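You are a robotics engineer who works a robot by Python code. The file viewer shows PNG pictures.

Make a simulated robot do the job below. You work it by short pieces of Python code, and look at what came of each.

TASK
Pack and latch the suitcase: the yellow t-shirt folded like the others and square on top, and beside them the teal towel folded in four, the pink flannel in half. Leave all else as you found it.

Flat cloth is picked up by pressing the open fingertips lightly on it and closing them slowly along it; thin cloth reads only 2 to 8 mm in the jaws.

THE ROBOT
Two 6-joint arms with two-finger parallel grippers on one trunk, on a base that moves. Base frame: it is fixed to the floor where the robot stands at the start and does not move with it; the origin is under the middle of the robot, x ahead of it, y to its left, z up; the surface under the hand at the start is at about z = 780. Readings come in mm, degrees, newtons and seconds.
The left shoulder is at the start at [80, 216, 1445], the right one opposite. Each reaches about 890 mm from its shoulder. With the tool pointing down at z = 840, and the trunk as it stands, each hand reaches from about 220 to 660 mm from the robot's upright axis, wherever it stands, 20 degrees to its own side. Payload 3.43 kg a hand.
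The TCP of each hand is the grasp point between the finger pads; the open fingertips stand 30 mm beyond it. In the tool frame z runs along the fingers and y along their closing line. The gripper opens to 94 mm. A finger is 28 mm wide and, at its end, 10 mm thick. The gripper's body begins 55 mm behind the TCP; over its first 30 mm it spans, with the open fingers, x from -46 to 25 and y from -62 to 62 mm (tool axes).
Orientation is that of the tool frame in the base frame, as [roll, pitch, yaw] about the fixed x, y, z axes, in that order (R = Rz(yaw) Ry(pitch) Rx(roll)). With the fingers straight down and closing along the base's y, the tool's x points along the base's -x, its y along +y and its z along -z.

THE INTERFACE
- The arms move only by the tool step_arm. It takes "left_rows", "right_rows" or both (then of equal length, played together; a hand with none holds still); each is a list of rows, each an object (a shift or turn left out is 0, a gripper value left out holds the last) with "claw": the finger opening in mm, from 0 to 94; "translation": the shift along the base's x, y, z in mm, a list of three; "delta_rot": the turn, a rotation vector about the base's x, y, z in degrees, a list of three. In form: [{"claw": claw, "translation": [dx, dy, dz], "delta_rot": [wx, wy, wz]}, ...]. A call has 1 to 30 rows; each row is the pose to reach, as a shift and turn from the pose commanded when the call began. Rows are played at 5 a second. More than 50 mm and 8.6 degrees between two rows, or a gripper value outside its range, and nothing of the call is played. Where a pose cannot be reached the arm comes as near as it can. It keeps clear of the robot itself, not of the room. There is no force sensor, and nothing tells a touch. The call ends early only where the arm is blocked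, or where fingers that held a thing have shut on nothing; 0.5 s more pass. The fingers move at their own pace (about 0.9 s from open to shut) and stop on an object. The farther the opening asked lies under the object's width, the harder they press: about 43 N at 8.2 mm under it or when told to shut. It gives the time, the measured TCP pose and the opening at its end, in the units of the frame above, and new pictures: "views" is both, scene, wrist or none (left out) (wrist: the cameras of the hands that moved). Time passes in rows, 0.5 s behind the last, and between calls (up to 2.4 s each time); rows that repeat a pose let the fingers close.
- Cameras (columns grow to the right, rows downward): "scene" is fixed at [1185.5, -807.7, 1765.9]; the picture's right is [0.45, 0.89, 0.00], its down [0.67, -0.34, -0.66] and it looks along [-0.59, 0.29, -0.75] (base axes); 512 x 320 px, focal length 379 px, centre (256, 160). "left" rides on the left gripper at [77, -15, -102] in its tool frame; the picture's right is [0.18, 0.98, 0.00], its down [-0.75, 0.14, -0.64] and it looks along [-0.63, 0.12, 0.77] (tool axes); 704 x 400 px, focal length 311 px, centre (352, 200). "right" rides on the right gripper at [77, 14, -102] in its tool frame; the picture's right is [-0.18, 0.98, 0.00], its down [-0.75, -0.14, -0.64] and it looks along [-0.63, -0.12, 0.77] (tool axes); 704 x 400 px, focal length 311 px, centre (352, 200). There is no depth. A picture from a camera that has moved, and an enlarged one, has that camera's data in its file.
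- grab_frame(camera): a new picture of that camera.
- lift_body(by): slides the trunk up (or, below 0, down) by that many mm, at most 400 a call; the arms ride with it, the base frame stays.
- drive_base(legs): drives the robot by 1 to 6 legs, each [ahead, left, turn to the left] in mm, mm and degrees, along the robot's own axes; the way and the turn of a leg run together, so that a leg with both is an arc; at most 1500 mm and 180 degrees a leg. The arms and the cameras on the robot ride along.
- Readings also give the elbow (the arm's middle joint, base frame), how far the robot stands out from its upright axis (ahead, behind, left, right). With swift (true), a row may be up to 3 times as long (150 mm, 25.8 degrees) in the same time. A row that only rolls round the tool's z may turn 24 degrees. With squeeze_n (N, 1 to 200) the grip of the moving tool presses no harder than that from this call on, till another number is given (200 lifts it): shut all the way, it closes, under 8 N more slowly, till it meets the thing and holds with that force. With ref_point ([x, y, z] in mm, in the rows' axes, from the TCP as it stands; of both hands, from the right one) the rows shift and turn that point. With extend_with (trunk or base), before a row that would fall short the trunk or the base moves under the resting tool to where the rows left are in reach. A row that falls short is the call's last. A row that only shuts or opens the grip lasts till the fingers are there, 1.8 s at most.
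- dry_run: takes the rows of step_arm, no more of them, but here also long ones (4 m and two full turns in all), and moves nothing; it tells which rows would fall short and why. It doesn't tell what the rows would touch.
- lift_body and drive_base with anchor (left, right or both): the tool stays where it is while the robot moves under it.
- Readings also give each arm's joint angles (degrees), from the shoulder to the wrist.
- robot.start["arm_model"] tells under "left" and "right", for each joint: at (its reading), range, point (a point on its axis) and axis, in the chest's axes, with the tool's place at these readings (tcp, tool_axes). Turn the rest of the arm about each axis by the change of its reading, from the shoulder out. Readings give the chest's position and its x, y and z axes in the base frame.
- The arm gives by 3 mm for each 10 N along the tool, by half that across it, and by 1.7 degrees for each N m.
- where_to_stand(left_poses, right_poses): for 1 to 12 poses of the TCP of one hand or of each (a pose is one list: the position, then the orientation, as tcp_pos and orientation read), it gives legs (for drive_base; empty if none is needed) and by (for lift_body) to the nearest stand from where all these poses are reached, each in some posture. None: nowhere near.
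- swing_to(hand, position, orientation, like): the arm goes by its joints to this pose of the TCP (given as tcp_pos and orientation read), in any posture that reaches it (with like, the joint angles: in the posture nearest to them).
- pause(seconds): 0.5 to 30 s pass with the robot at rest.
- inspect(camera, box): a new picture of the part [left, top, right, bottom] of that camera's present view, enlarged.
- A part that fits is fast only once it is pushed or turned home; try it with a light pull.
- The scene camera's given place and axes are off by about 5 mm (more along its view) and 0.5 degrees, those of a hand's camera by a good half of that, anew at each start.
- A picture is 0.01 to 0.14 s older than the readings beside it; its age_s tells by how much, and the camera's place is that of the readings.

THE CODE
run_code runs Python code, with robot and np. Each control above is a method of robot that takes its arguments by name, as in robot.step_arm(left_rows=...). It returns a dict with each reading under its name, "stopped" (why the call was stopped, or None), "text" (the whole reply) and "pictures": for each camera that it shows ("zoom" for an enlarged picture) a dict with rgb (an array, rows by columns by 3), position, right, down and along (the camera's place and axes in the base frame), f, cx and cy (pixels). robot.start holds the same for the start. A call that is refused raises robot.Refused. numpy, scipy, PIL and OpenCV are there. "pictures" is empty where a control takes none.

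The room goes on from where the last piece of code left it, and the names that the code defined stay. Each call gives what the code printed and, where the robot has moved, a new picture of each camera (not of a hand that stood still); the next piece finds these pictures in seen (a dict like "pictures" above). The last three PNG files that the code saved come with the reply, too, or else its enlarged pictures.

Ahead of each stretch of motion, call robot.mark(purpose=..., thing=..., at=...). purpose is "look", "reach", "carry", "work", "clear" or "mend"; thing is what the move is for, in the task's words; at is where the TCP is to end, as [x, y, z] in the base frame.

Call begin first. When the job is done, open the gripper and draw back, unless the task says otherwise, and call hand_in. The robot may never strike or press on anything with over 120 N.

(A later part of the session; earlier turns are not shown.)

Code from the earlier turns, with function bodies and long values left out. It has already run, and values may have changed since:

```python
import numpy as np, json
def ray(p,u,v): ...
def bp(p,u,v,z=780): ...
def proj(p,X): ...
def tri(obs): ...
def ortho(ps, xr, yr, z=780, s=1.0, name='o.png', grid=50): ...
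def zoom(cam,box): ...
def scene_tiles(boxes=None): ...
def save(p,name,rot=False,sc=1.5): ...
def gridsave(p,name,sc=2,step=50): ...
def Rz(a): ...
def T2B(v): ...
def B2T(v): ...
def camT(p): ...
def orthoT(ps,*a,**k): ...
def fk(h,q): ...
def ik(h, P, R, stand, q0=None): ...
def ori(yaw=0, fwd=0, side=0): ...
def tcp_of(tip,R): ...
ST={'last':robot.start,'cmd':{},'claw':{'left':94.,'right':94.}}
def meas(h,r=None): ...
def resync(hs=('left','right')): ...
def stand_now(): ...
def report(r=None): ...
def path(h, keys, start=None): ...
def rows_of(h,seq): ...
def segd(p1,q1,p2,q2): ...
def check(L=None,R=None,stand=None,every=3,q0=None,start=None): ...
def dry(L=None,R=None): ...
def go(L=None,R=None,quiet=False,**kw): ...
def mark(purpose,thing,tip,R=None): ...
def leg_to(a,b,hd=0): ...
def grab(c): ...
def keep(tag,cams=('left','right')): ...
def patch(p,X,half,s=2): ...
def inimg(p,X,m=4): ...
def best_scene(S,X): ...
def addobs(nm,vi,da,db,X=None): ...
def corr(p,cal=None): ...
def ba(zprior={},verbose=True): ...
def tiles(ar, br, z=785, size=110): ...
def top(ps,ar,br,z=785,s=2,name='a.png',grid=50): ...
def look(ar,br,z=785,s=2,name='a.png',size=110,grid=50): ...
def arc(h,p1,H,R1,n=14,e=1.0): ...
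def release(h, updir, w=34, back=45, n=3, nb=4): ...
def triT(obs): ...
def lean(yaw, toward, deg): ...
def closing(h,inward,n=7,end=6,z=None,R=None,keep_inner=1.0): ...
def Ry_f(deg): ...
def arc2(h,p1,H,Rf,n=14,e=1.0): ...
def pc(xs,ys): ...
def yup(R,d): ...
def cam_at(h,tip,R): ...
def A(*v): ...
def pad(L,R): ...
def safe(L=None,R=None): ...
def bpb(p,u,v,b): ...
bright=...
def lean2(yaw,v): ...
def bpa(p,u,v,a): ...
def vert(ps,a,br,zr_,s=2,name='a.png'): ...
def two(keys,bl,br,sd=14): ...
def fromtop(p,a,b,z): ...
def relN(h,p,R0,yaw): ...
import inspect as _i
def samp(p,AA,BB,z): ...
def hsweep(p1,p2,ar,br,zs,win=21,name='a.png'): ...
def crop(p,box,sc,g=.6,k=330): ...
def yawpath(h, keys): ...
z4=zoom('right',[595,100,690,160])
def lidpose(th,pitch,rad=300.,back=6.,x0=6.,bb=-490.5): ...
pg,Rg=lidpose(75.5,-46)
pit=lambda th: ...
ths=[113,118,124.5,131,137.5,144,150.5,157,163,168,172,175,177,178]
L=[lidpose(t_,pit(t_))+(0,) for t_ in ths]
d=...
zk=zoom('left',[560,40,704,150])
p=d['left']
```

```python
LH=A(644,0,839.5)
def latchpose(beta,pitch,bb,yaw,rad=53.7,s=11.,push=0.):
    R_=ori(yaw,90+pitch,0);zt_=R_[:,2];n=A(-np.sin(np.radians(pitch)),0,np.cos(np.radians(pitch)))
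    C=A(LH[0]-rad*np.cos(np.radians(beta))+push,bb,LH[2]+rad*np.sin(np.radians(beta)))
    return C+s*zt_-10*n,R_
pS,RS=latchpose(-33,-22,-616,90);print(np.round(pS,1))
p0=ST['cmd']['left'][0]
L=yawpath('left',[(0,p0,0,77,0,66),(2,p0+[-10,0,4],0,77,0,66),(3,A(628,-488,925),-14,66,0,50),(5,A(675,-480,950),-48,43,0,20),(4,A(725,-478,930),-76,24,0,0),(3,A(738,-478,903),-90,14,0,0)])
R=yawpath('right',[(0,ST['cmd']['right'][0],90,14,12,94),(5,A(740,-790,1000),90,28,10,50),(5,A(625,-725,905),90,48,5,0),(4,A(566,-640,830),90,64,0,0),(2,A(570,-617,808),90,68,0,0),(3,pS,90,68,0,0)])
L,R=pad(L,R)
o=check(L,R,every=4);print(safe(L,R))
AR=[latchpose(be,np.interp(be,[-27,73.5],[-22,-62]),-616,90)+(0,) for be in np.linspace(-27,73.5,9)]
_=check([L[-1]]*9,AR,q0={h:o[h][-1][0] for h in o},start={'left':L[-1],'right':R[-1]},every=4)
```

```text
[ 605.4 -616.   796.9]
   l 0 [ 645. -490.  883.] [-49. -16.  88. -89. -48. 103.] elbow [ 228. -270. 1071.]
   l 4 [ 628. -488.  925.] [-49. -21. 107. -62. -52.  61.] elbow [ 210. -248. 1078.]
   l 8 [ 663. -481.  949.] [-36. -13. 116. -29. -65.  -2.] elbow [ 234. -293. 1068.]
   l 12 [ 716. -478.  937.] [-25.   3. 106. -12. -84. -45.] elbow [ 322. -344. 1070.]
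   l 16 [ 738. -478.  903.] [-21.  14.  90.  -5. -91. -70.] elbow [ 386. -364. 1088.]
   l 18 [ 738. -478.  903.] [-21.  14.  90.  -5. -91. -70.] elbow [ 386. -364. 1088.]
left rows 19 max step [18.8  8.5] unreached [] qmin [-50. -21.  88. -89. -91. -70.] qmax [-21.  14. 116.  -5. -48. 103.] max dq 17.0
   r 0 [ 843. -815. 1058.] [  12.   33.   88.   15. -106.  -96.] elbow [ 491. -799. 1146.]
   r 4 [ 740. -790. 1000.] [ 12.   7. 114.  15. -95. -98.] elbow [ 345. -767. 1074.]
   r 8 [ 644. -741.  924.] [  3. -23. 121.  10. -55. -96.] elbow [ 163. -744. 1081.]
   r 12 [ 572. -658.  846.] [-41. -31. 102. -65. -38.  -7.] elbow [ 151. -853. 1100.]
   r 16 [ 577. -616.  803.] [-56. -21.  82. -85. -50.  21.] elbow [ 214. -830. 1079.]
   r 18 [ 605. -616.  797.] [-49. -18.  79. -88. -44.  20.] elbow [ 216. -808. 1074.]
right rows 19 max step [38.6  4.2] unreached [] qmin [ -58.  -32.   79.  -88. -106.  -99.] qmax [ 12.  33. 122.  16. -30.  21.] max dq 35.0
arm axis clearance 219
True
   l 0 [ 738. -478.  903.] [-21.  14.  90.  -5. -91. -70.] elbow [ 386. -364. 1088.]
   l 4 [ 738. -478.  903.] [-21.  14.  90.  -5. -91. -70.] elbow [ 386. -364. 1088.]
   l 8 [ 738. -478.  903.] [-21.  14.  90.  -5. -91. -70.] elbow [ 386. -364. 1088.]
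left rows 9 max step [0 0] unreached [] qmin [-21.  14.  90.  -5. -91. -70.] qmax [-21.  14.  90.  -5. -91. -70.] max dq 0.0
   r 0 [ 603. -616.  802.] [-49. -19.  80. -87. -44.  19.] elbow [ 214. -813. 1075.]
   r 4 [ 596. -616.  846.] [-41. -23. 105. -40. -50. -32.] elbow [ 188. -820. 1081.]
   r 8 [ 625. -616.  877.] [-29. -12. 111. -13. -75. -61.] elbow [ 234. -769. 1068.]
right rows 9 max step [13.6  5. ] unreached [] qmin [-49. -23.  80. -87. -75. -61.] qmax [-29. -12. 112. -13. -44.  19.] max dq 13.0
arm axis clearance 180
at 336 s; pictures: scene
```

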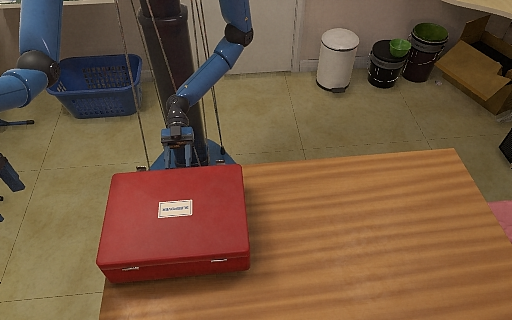

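```python
pS,RS=latchpose(-33,-25,-616,90)
L=[(p0,ST['cmd']['left'][1],66)]+yawpath('left',[(0,p0,0,77,0,66),(2,p0+[-10,0,4],0,77,0,66),(3,A(628,-488,925),-14,66,0,58),(5,A(675,-480,950),-48,43,0,20),(4,A(725,-478,930),-76,24,0,0),(3,A(738,-478,903),-90,14,0,0)])
R=yawpath('right',[(0,ST['cmd']['right'][0],90,14,12,94),(5,A(750,-780,1000),90,22,7,50),(5,A(630,-700,915),90,33,1,0),(4,A(566,-632,840),90,48,0,0),(3,A(572,-617,810),90,59,0,0),(3,pS,90,65,0,0)])
L,R=pad(L,R)
o=check(L,R,every=0)
if safe(L,R):
    mark('reach','right latch',pS,RS)
    go(L[:1],quiet=True); go(L[1:]+[L[-1]],R)
    d=keep('latchR0'); bright(d['right'],'r.png',g=.6,k=330); bright(d['left'],'l.png',g=.6,k=330)
    zr=zoom('right',[240,40,460,200]); zr['cam']='right'; bright(zr,'z.png',g=.6,k=330)
```

```text
left rows 20 max step [18.8  8.5] unreached [] qmin [-50. -21.  87. -89. -91. -70.] qmax [-21.  14. 116.  -5. -47. 103.] max dq 17.0
right rows 20 max step [37.2  3.8] unreached [] qmin [ -53.  -28.   81.  -82. -107.  -96.] qmax [ 12.  34. 122.  14. -42.  14.] max dq 16.0
arm axis clearance 213
t 341.2 stopped None stand [ 190.9 -533.9   -0.2 1429.7] out [570.0, 400.0, 340.0, 360.0]
  left tip [ 739.  -477.   903.9] err [1.  1.  0.9] rot [-0.1 -0.2 -0.1] gap 0.0 q [-20.9, 13.8, 0.0, 91.0, -5.0, -91.4, -69.7]
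  right tip [ 603.7 -616.2  797.1] err [-1.  -0.2  0.6] rot [-0.   0.2  0.2] gap 0.0 q [-47.8, -19.4, 0.0, 82.2, -81.6, -42.3, 13.5]
at 341 s; pictures: scene, right, left, r.png, l.png, z.png
```

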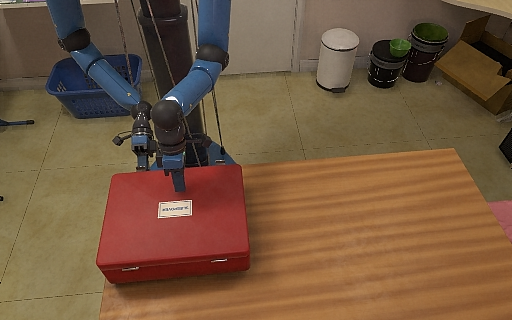

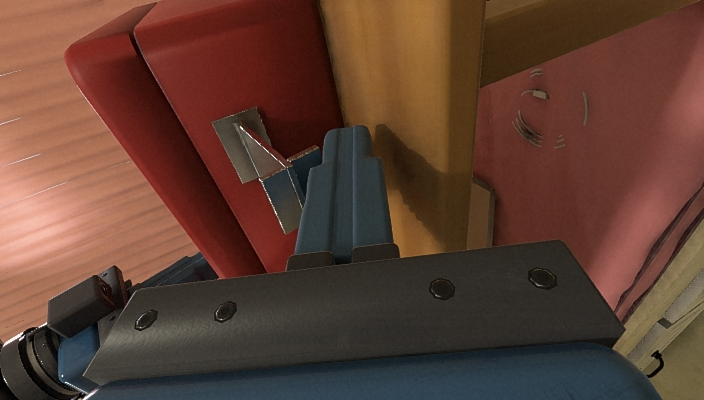

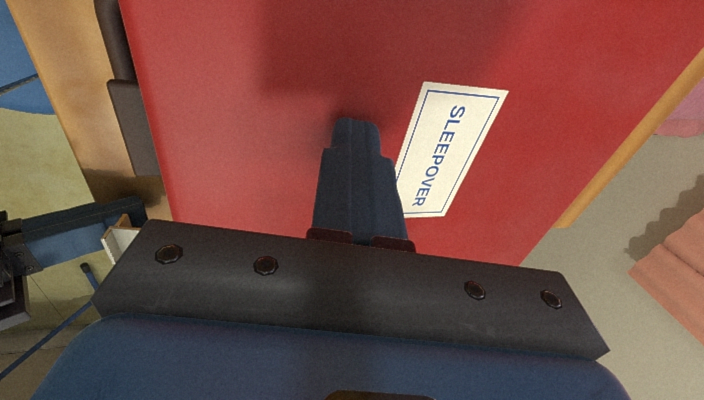

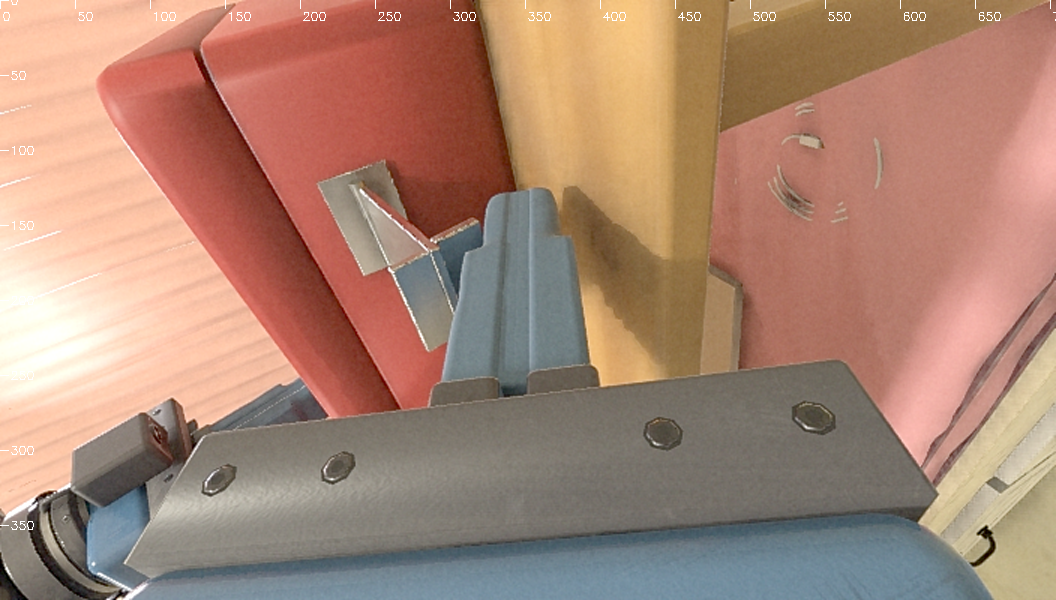

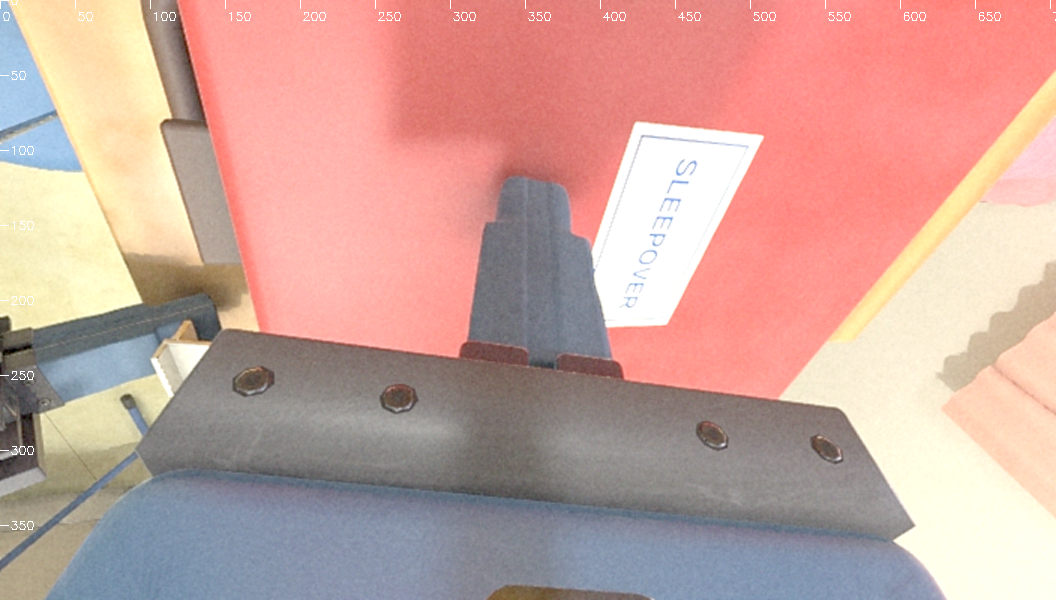

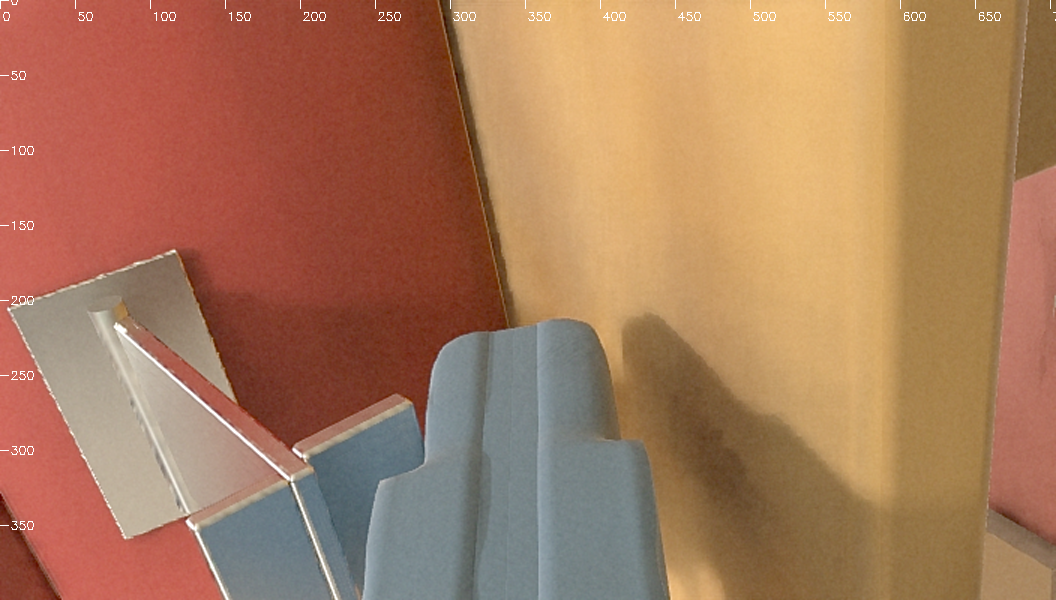

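```python
s=1.5
for nm,u1,u2 in [('tab tip out',(411,403),(687,120)),('lip top out',(192,525),(860,268)),('flap end under',(312,471),(787,192))]:
    r_=triT([(zr,u1[0]/s,u1[1]/s),(z4,u2[0]/s,u2[1]/s)]);print(nm,np.round(r_[0],1),np.round(r_[1],1).tolist())
print('barrel',[np.round(bpb(zr,108/s,303/s,bb),1) for bb in(-630,-632,-634)])
print('finger step',[np.round(bpb(zr,u/s,v/s,-630),1) for u,v in[(425,465),(380,482),(445,345),(510,328)]])
print('lid top edge',[np.round(bpa(d['right'],u/s,v/s,653),1) for u,v in[(200,245),(300,375)]],'seam',[np.round(bpa(d['right'],u/s,v/s,651),1) for u,v in[(300,235),(380,380)]])
```

```text
tab tip out [ 594.6 -631.   815.4] [[-0.4, 1.0], [-0.1, -1.0]]
lip top out [ 587.2 -631.4  841.9] [[-0.9, 1.9], [-0.7, -1.7]]
flap end under [ 589.3 -630.9  828.6] [[-0.3, 0.6], [-0.2, -0.6]]
barrel [array([ 656., -630.,  840.]), array([ 651., -632.,  840.]), array([ 645., -634.,  840.])]
finger step [array([ 584., -630.,  818.]), array([ 584., -630.,  823.]), array([ 606., -630.,  807.]), array([ 604., -630.,  799.])]
lid top edge [array([ 653., -629.,  895.]), array([ 653., -562.,  894.])] seam [array([ 651., -621.,  866.]), array([ 651., -543.,  867.])]
at 341 s; pictures: none, as the robot has not moved
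```

```python
LH=A(646,0,840)
def latcharc(bb,yaw,push=2.):
    bes=[-26,-15,-2,12,26,40,52,61,67,71,74]
    S=[latchpose(be,np.interp(be,[-26,74],[-26,-62]),bb,yaw,55.7)+(0,) for be in bes]
    return S+[latchpose(74,-62,bb,yaw,55.7,push=push)+(0,)]
R=latcharc(-616,90)
L=path('left',[(3,A(738,-478,896),None,None),(3,A(739,-478,887),None,None)])
L,R=pad(L,R);check(L,R,every=0)
if safe(L,R):
    mark('work','right latch',R[-1][0],R[-1][1]); go(L,R)
    d=keep('latchR1'); bright(d['right'],'r.png',g=.6,k=330); bright(d['left'],'l.png',g=.8,k=280)
    zr=zoom('right',[220,20,440,180]); zr['cam']='right'; bright(zr,'z.png',g=.6,k=330)
```

```text
left rows 12 max step [3.3 0. ] unreached [] qmin [-21.  14.  88.  -5. -91. -69.] qmax [-21.  14.  90.  -5. -89. -69.] max dq 1.0
right rows 12 max step [15.5  5. ] unreached [] qmin [-48. -23.  84. -79. -75. -61.] qmax [-28. -12. 113. -13. -43.  11.] max dq 13.0
arm axis clearance 176
t 343.7 stopped None stand [ 187.1 -533.6   -0.2 1429.7] out [570.0, 400.0, 340.0, 360.0]
  left tip [ 737.9 -477.6  896.3] err [-1.1  0.4  9.3] rot [-0.1 -0.5 -0.1] gap 0.0 q [-21.0, 13.8, 0.0, 89.3, -5.1, -89.6, -69.5]
  right tip [ 623.9 -616.5  880.8] err [-5.  -0.5  1.7] rot [0.3 0.1 0. ] gap 0.0 q [-28.3, -12.0, 0.0, 112.3, -12.8, -75.5, -61.3]
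at 344 s; pictures: scene, right, left, r.png, l.png, z.png
```

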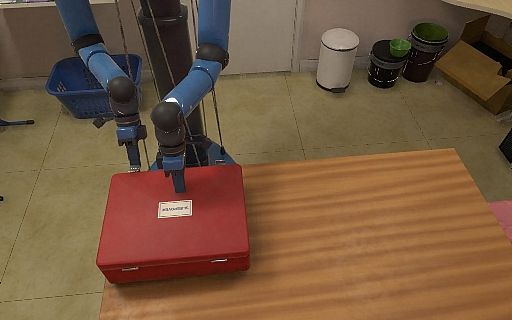

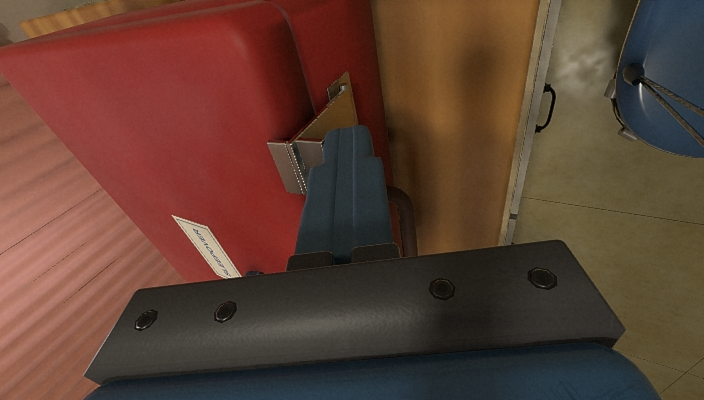

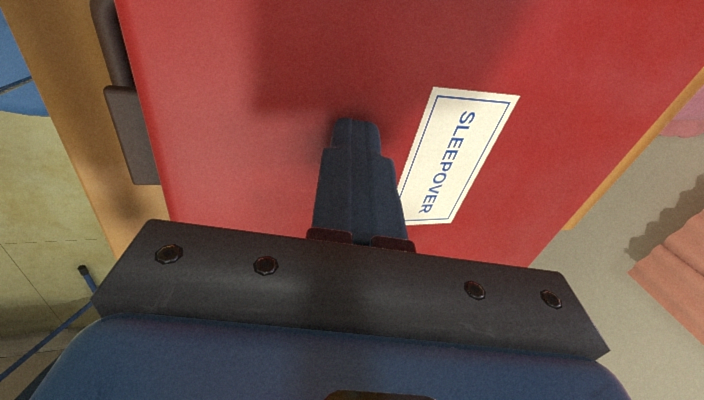

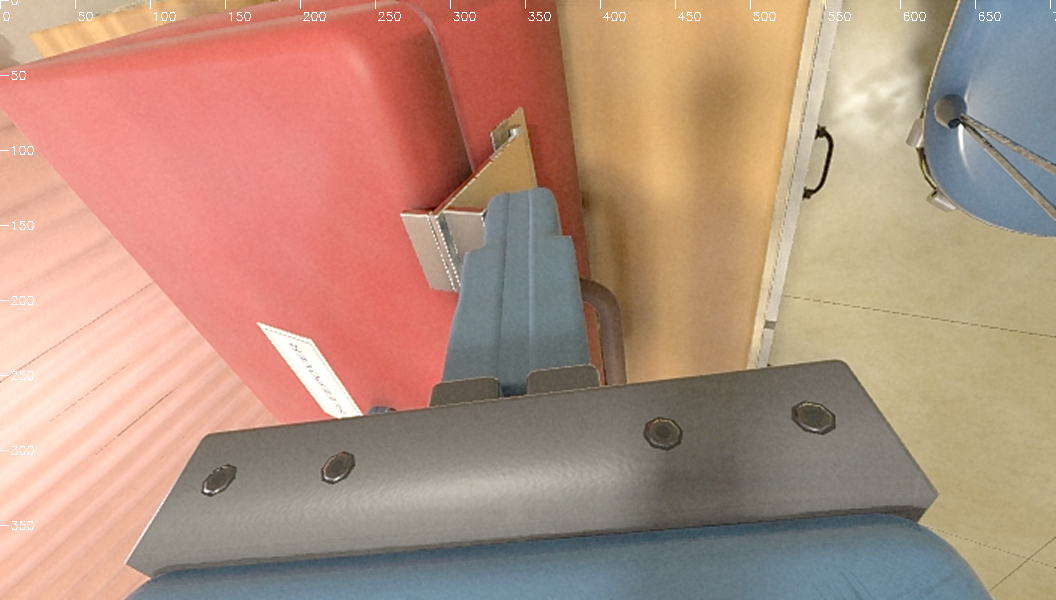

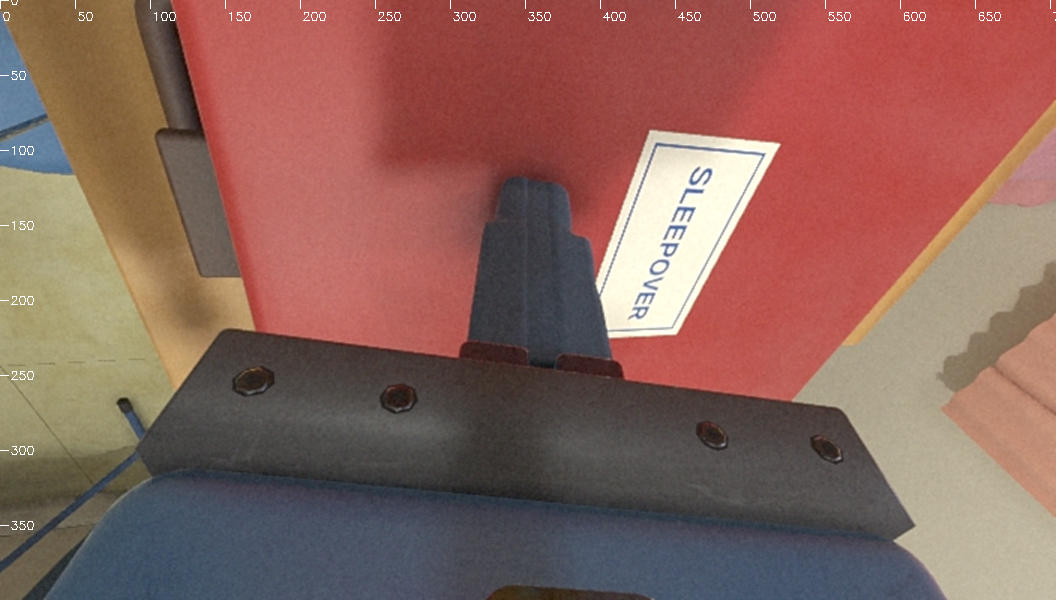

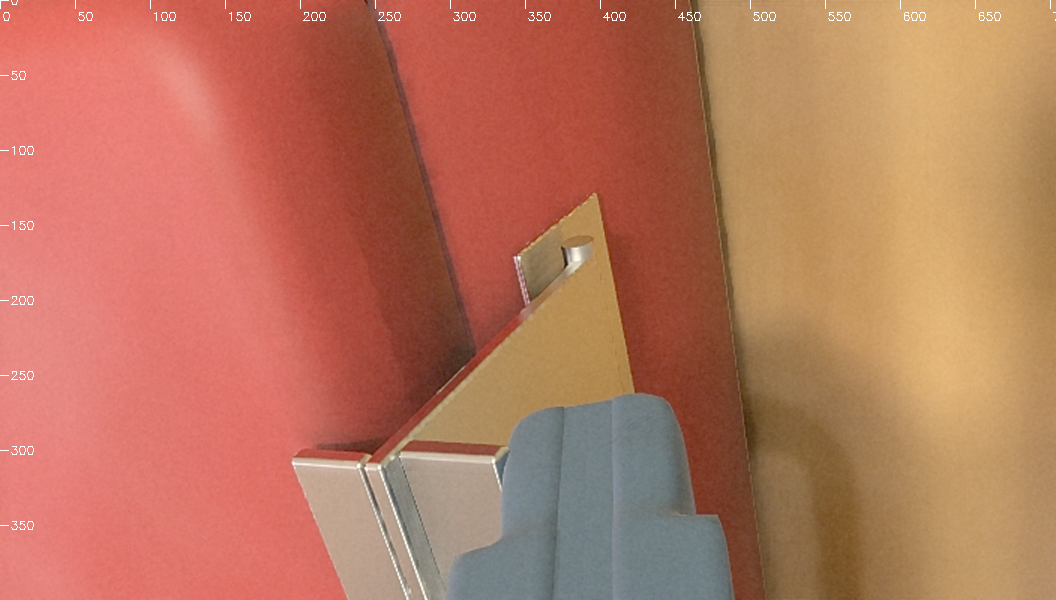

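```python
def latchmeas(p,pts,bb):
    for nm,(u,v) in pts.items(): print(nm,np.round(bpb(p,u/1.5,v/1.5,bb),1))
latchmeas(zr,{'lip tip top':(293,462),'lip root top':(362,464),'flap top outer':(383,465),'tab root':(401,457),'tab tip':(498,461),'flap low outer':(588,262),'flap low inner':(570,262)},-631)
print('barrel',np.round(bpb(zr,578/1.5,241/1.5,-633),1))
print('plate',np.round(bpb(zr,517/1.5,257/1.5,-636),1),np.round(bpb(zr,596/1.5,194/1.5,-636),1))
print('seam',[np.round(bp(camT(corr(zr)),u/1.5,v/1.5,866),1) for u,v in[(390,70),(468,330)]])
z2=zoom('right',[255,110,345,190]); bright(z2,'z.png',g=.6,k=330)
```

```text
lip tip top [ 655. -631.  903.]
lip root top [ 645. -631.  901.]
flap top outer [ 642. -631.  901.]
tab root [ 641. -631.  899.]
tab tip [ 628. -631.  898.]
flap low outer [ 645. -631.  845.]
flap low inner [ 648. -631.  845.]
barrel [ 648. -633.  843.]
plate [ 650. -636.  855.] [ 649. -636.  832.]
seam [array([ 654. , -663.5,  866. ]), array([ 653.2, -630.1,  866. ])]
at 344 s; pictures: z.png
```

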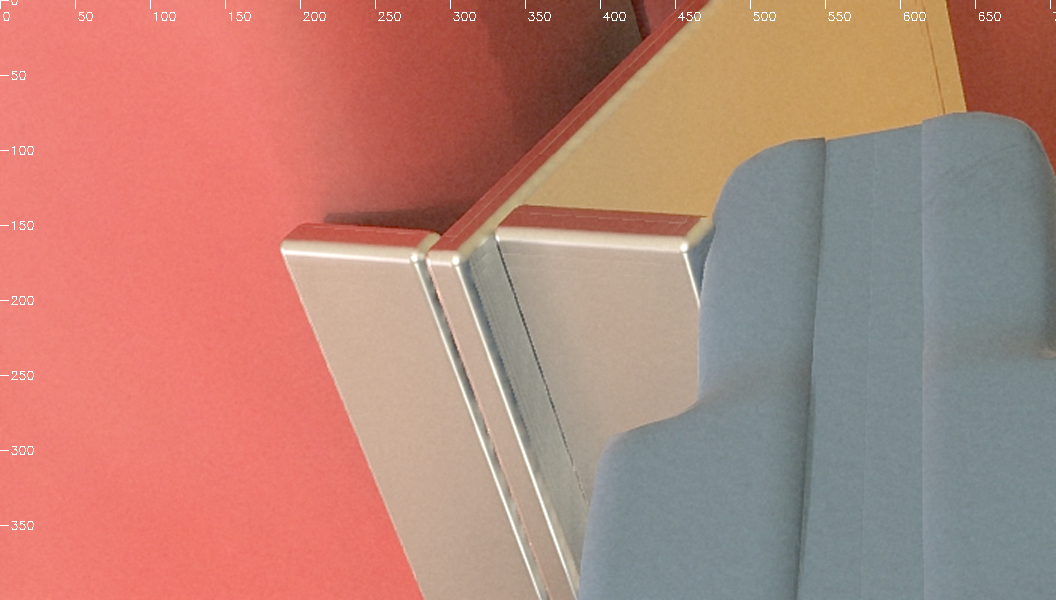

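```python
R=[latchpose(74,-62,-616,90,55.7,push=x)+(0,) for x in (3,4.5,6,7)]
L=path('left',[(2,A(739.5,-478,883.5),None,None)])
L,R=pad(L,R)
go(L,R)
zr=zoom('right',[220,20,440,180]); zr['cam']='right'; bright(zr,'z.png',g=.6,k=330)
```

```text
t 344.9 stopped None stand [ 184.9 -534.    -0.2 1429.8] out [570.0, 400.0, 340.0, 360.0]
  left tip [ 738.5 -477.8  896.2] err [-1.   0.2 12.7] rot [ 0.  -0.9 -0. ] gap 0.0 q [-20.9, 13.9, 0.0, 88.9, -5.2, -89.2, -69.4]
  right tip [ 626.2 -616.9  881.3] err [-7.8 -0.9  2.2] rot [0.2 0.5 0.1] gap 0.0 q [-27.9, -11.2, 0.0, 111.7, -12.5, -76.2, -62.0]
at 345 s; pictures: scene, z.png
```

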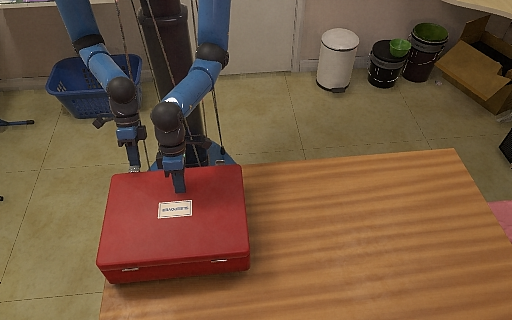

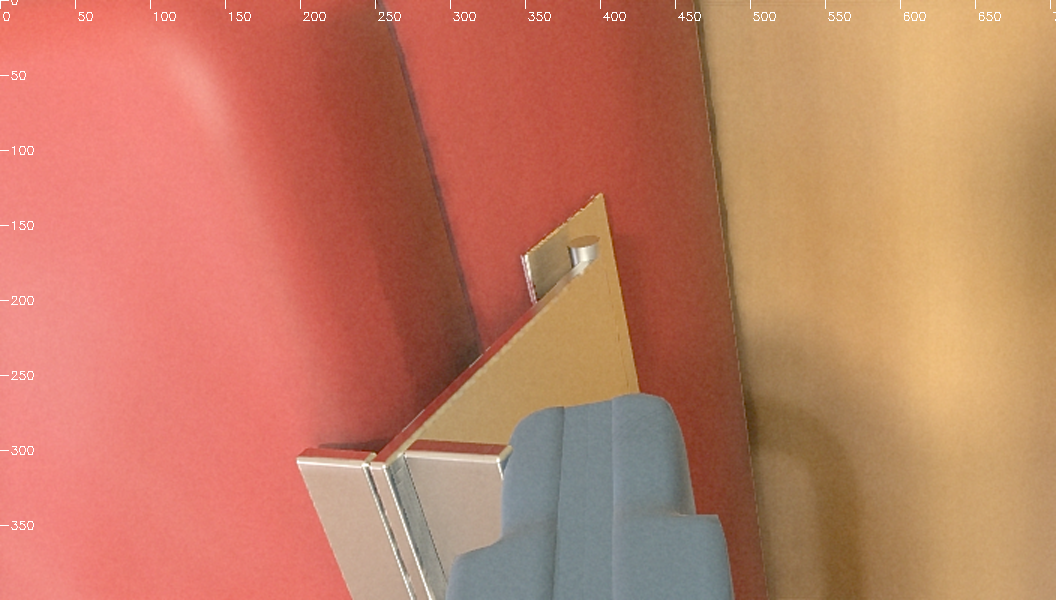

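```python
z2=zoom('right',[255,65,375,165]); z2['cam']='right'; bright(z2,'z.png',g=.6,k=330,sc=2)
zs=zoom('scene',[118,158,154,182]); zs['cam']='scene'; bright(zs,'s.png',g=.6,k=330,sc=2)
d=keep('latchR2'); bright(d['right'],'r.png',g=.6,k=330,sc=2)
print(np.round(camT(corr(z2))['position']))
```

```text
[ 557. -693.  989.]
at 345 s; pictures: z.png, s.png, r.png
```

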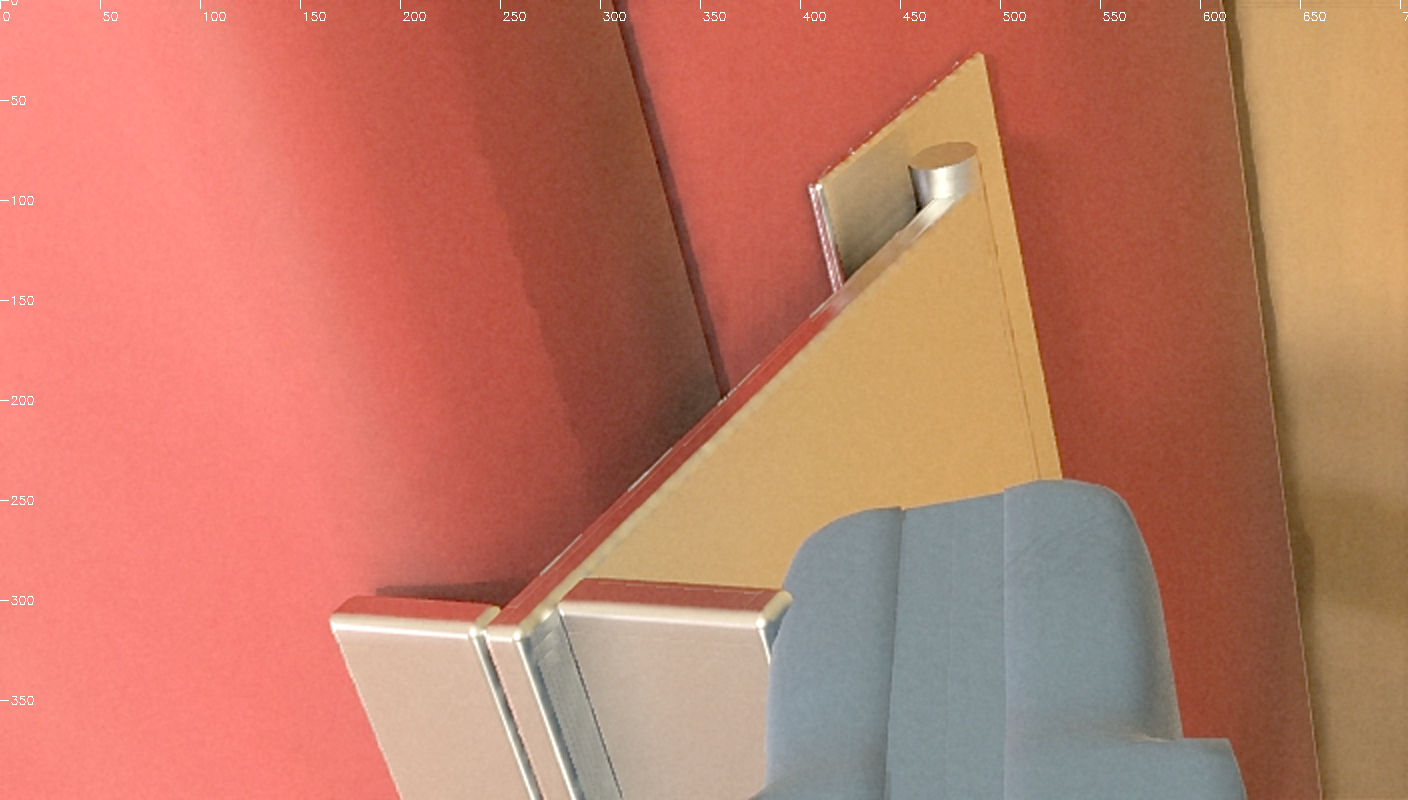

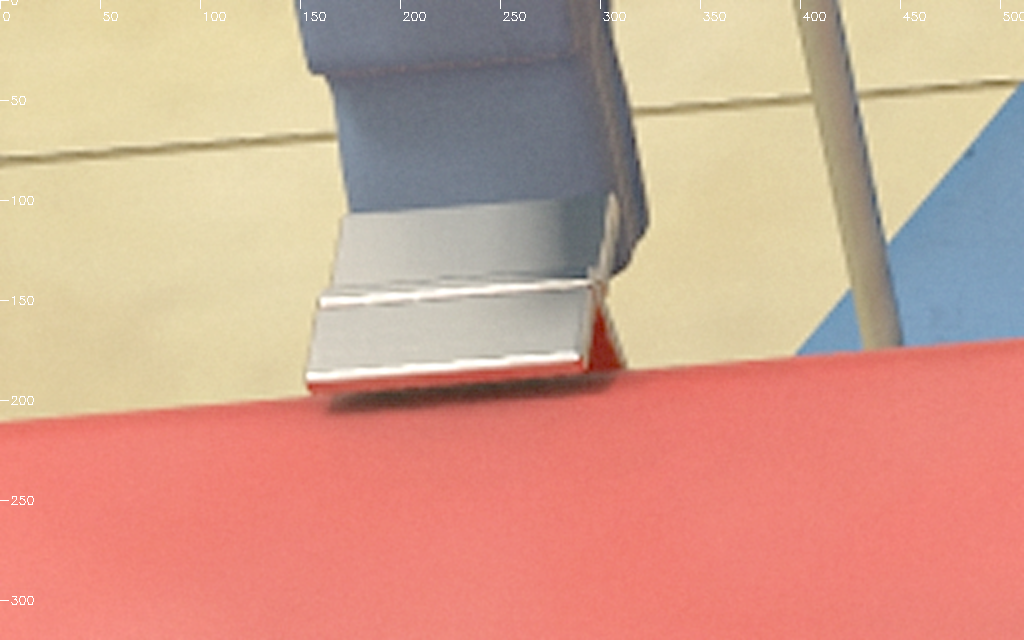

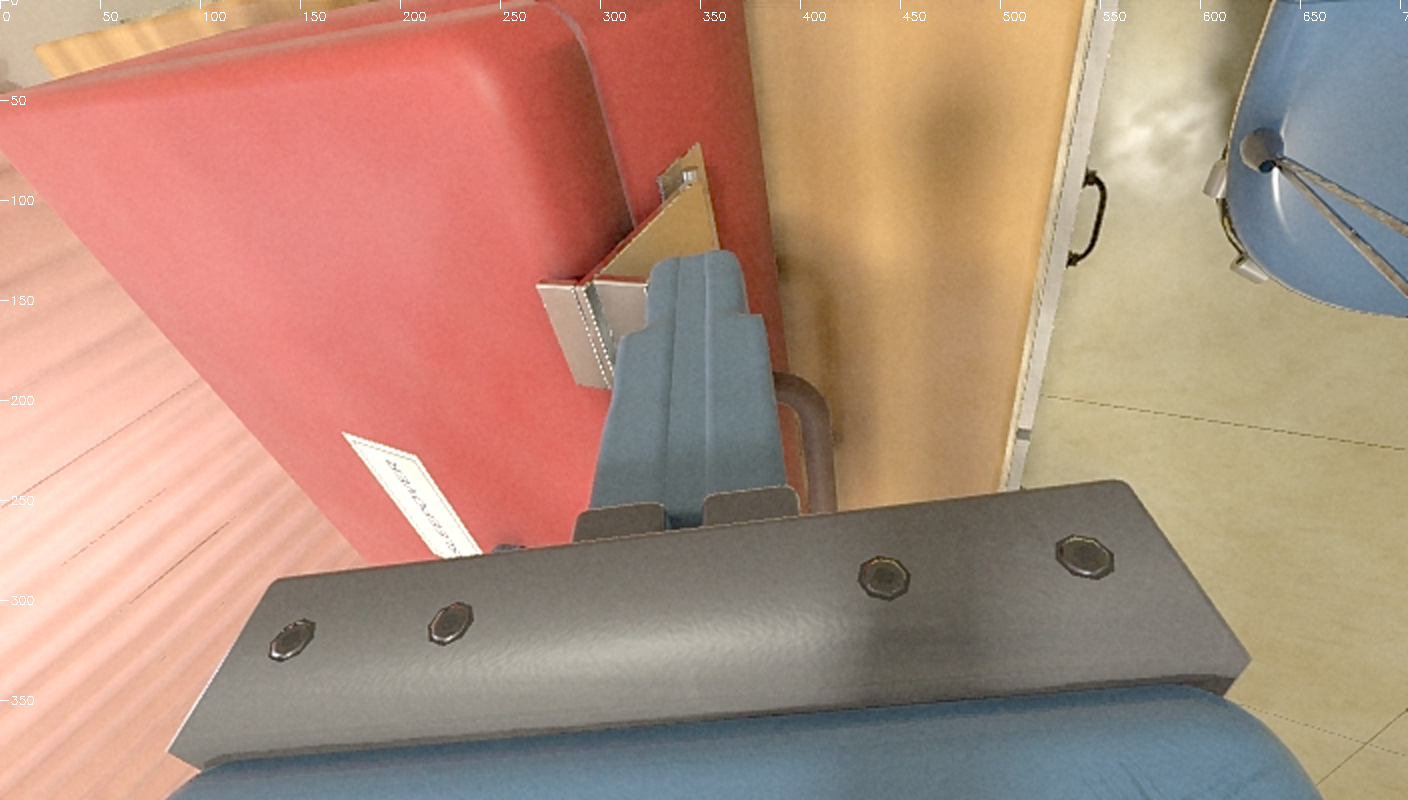

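```python
def ang(p,u1,u2,bb,s=2):
    P1=bpb(p,u1[0]/s,u1[1]/s,bb);P2=bpb(p,u2[0]/s,u2[1]/s,bb);dd=P2-P1
    return np.round(P1,1),np.round(P2,1),round(np.degrees(np.arctan2(dd[2],-dd[0])),1)
for bb in(-630,-631):
    print('flap outer',ang(z2,(962,197),(524,630),bb))
    print('flap inner',ang(z2,(925,205),(500,608),bb))
    print('lip',ang(z2,(335,623),(476,631),bb))
    print('tab',ang(z2,(562,611),(762,622),bb))
print('plate',ang(z2,(982,55),(820,186),-635))
print('case vertical corner / table edge dirs')
c_=camT(corr(z2))
print('seam',[np.round(bp(c_,u/2,v/2,866),1) for u,v in[(618,5),(722,395)]],'foot',[np.round(bp(c_,u/2,v/2,781),1) for u,v in[(1222,5),(1320,795)]])
```

```text
flap outer (array([ 649., -630.,  842.]), array([ 646., -630.,  899.]), np.float64(87.0))
flap inner (array([ 651., -630.,  843.]), array([ 649., -630.,  897.]), np.float64(87.9))
lip (array([ 659., -630.,  901.]), array([ 649., -630.,  900.]), np.float64(-5.7))
tab (array([ 645., -630.,  897.]), array([ 632., -630.,  896.]), np.float64(-4.4))
flap outer (array([ 647., -631.,  844.]), array([ 645., -631.,  901.]), np.float64(88.0))
flap inner (array([ 649., -631.,  845.]), array([ 648., -631.,  899.]), np.float64(88.9))
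lip (array([ 657., -631.,  902.]), array([ 648., -631.,  901.]), np.float64(-6.3))
tab (array([ 644., -631.,  898.]), array([ 631., -631.,  897.]), np.float64(-4.4))
plate (array([ 653., -635.,  829.]), array([ 653., -635.,  852.]), np.float64(90.0))
case vertical corner / table edge dirs
seam [array([ 654.5, -651.9,  866. ]), array([ 654.7, -626.9,  866. ])] foot [array([ 656.2, -621.6,  781. ]), array([ 656.1, -536.5,  781. ])]
at 345 s; pictures: none, as the robot has not moved
```

```python
R=[latchpose(74,-62,-616,90,55.7,push=x)+(0,) for x in (8,9.5,11,12)]
L=path('left',[(2,A(740,-478,880),None,None)])
L,R=pad(L,R)
go(L,R)
z2=zoom('right',[255,65,375,165]); z2['cam']='right'; bright(z2,'z.png',g=.6,k=330,sc=2)
zs=zoom('scene',[118,158,154,182]); zs['cam']='scene'; bright(zs,'s.png',g=.6,k=330,sc=2)
```

```text
t 345.9 stopped None stand [ 183.6 -533.7   -0.2 1429.7] out [570.0, 400.0, 340.0, 360.0]
  left tip [ 738.9 -477.9  896.1] err [-1.1  0.1 16.1] rot [ 0.  -1.2 -0. ] gap 0.0 q [-21.0, 13.9, 0.0, 88.7, -5.3, -88.7, -69.3]
  right tip [ 629.4 -617.1  882.2] err [-9.6 -1.1  3. ] rot [0.2 0.6 0.1] gap 0.0 q [-27.4, -10.6, 0.0, 111.3, -12.2, -76.3, -62.5]
at 346 s; pictures: scene, right, z.png, s.png
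```

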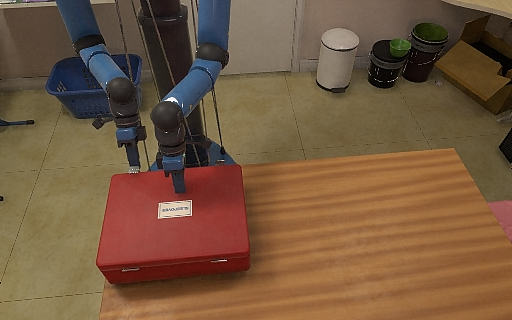

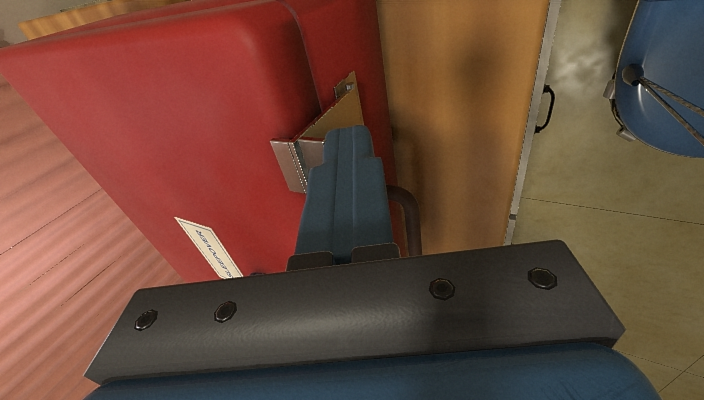

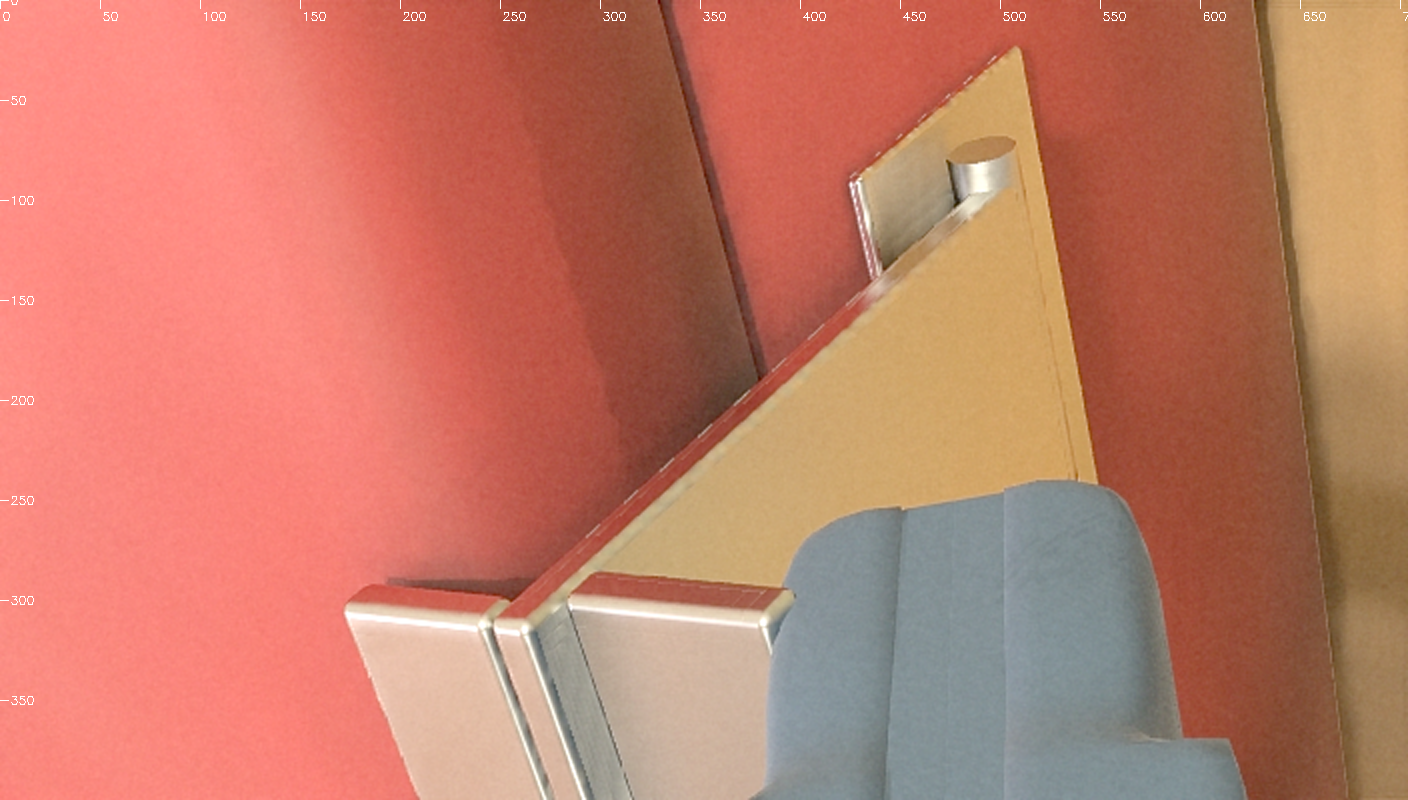

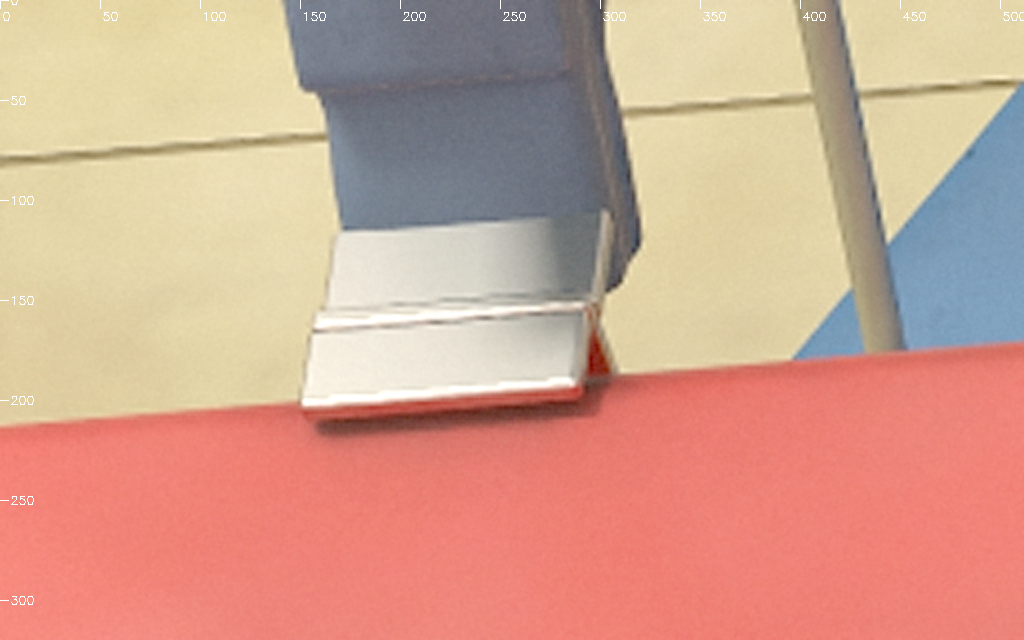

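```python
for bb in(-630,-631):
    print('flap outer',ang(z2,(1002,192),(528,624),bb))
    print('lip',ang(z2,(349,611),(487,623),bb))
    print('tab',ang(z2,(572,604),(765,622),bb))
print('plate',ang(z2,(1021,49),(863,177),-635))
c_=camT(corr(z2))
print('seam',[np.round(bp(c_,u/2,v/2,866),1) for u,v in[(660,5),(758,378)]])
```

```text
flap outer (array([ 649., -630.,  841.]), array([ 650., -630.,  899.]), np.float64(91.0))
lip (array([ 662., -630.,  900.]), array([ 652., -630.,  899.]), np.float64(-5.7))
tab (array([ 648., -630.,  897.]), array([ 635., -630.,  896.]), np.float64(-4.4))
flap outer (array([ 648., -631.,  843.]), array([ 648., -631.,  900.]), np.float64(90.0))
lip (array([ 661., -631.,  901.]), array([ 651., -631.,  901.]), np.float64(0.0))
tab (array([ 647., -631.,  898.]), array([ 634., -631.,  898.]), np.float64(0.0))
plate (array([ 654., -635.,  828.]), array([ 654., -635.,  850.]), np.float64(90.0))
seam [array([ 655.2, -651.9,  866. ]), array([ 655.2, -628.1,  866. ])]
at 346 s; pictures: none, as the robot has not moved
```

```python
pr0=ST['cmd']['right'][0]
R=path('right',[(2,pr0+[-16,0,2],None,None),(2,A(612,-614,905),ori(90,26,0),None)])
L=path('left',[(2,A(738,-478,893),None,None),(2,A(736,-474,908),None,None)])
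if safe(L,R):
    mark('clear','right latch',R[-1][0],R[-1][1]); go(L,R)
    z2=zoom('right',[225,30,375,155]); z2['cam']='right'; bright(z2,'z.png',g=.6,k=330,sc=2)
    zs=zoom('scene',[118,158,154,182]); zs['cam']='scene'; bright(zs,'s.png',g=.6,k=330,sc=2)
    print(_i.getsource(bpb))
```

```text
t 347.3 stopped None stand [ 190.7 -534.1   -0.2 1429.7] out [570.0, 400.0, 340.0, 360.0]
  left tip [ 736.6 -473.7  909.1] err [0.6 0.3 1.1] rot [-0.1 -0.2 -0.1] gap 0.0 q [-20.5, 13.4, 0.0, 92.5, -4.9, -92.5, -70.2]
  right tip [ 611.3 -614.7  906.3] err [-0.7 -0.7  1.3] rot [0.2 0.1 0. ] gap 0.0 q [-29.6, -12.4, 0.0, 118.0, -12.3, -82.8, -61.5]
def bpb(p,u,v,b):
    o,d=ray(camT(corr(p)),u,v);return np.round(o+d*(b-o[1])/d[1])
at 347 s; pictures: scene, right, left, z.png, s.png
```

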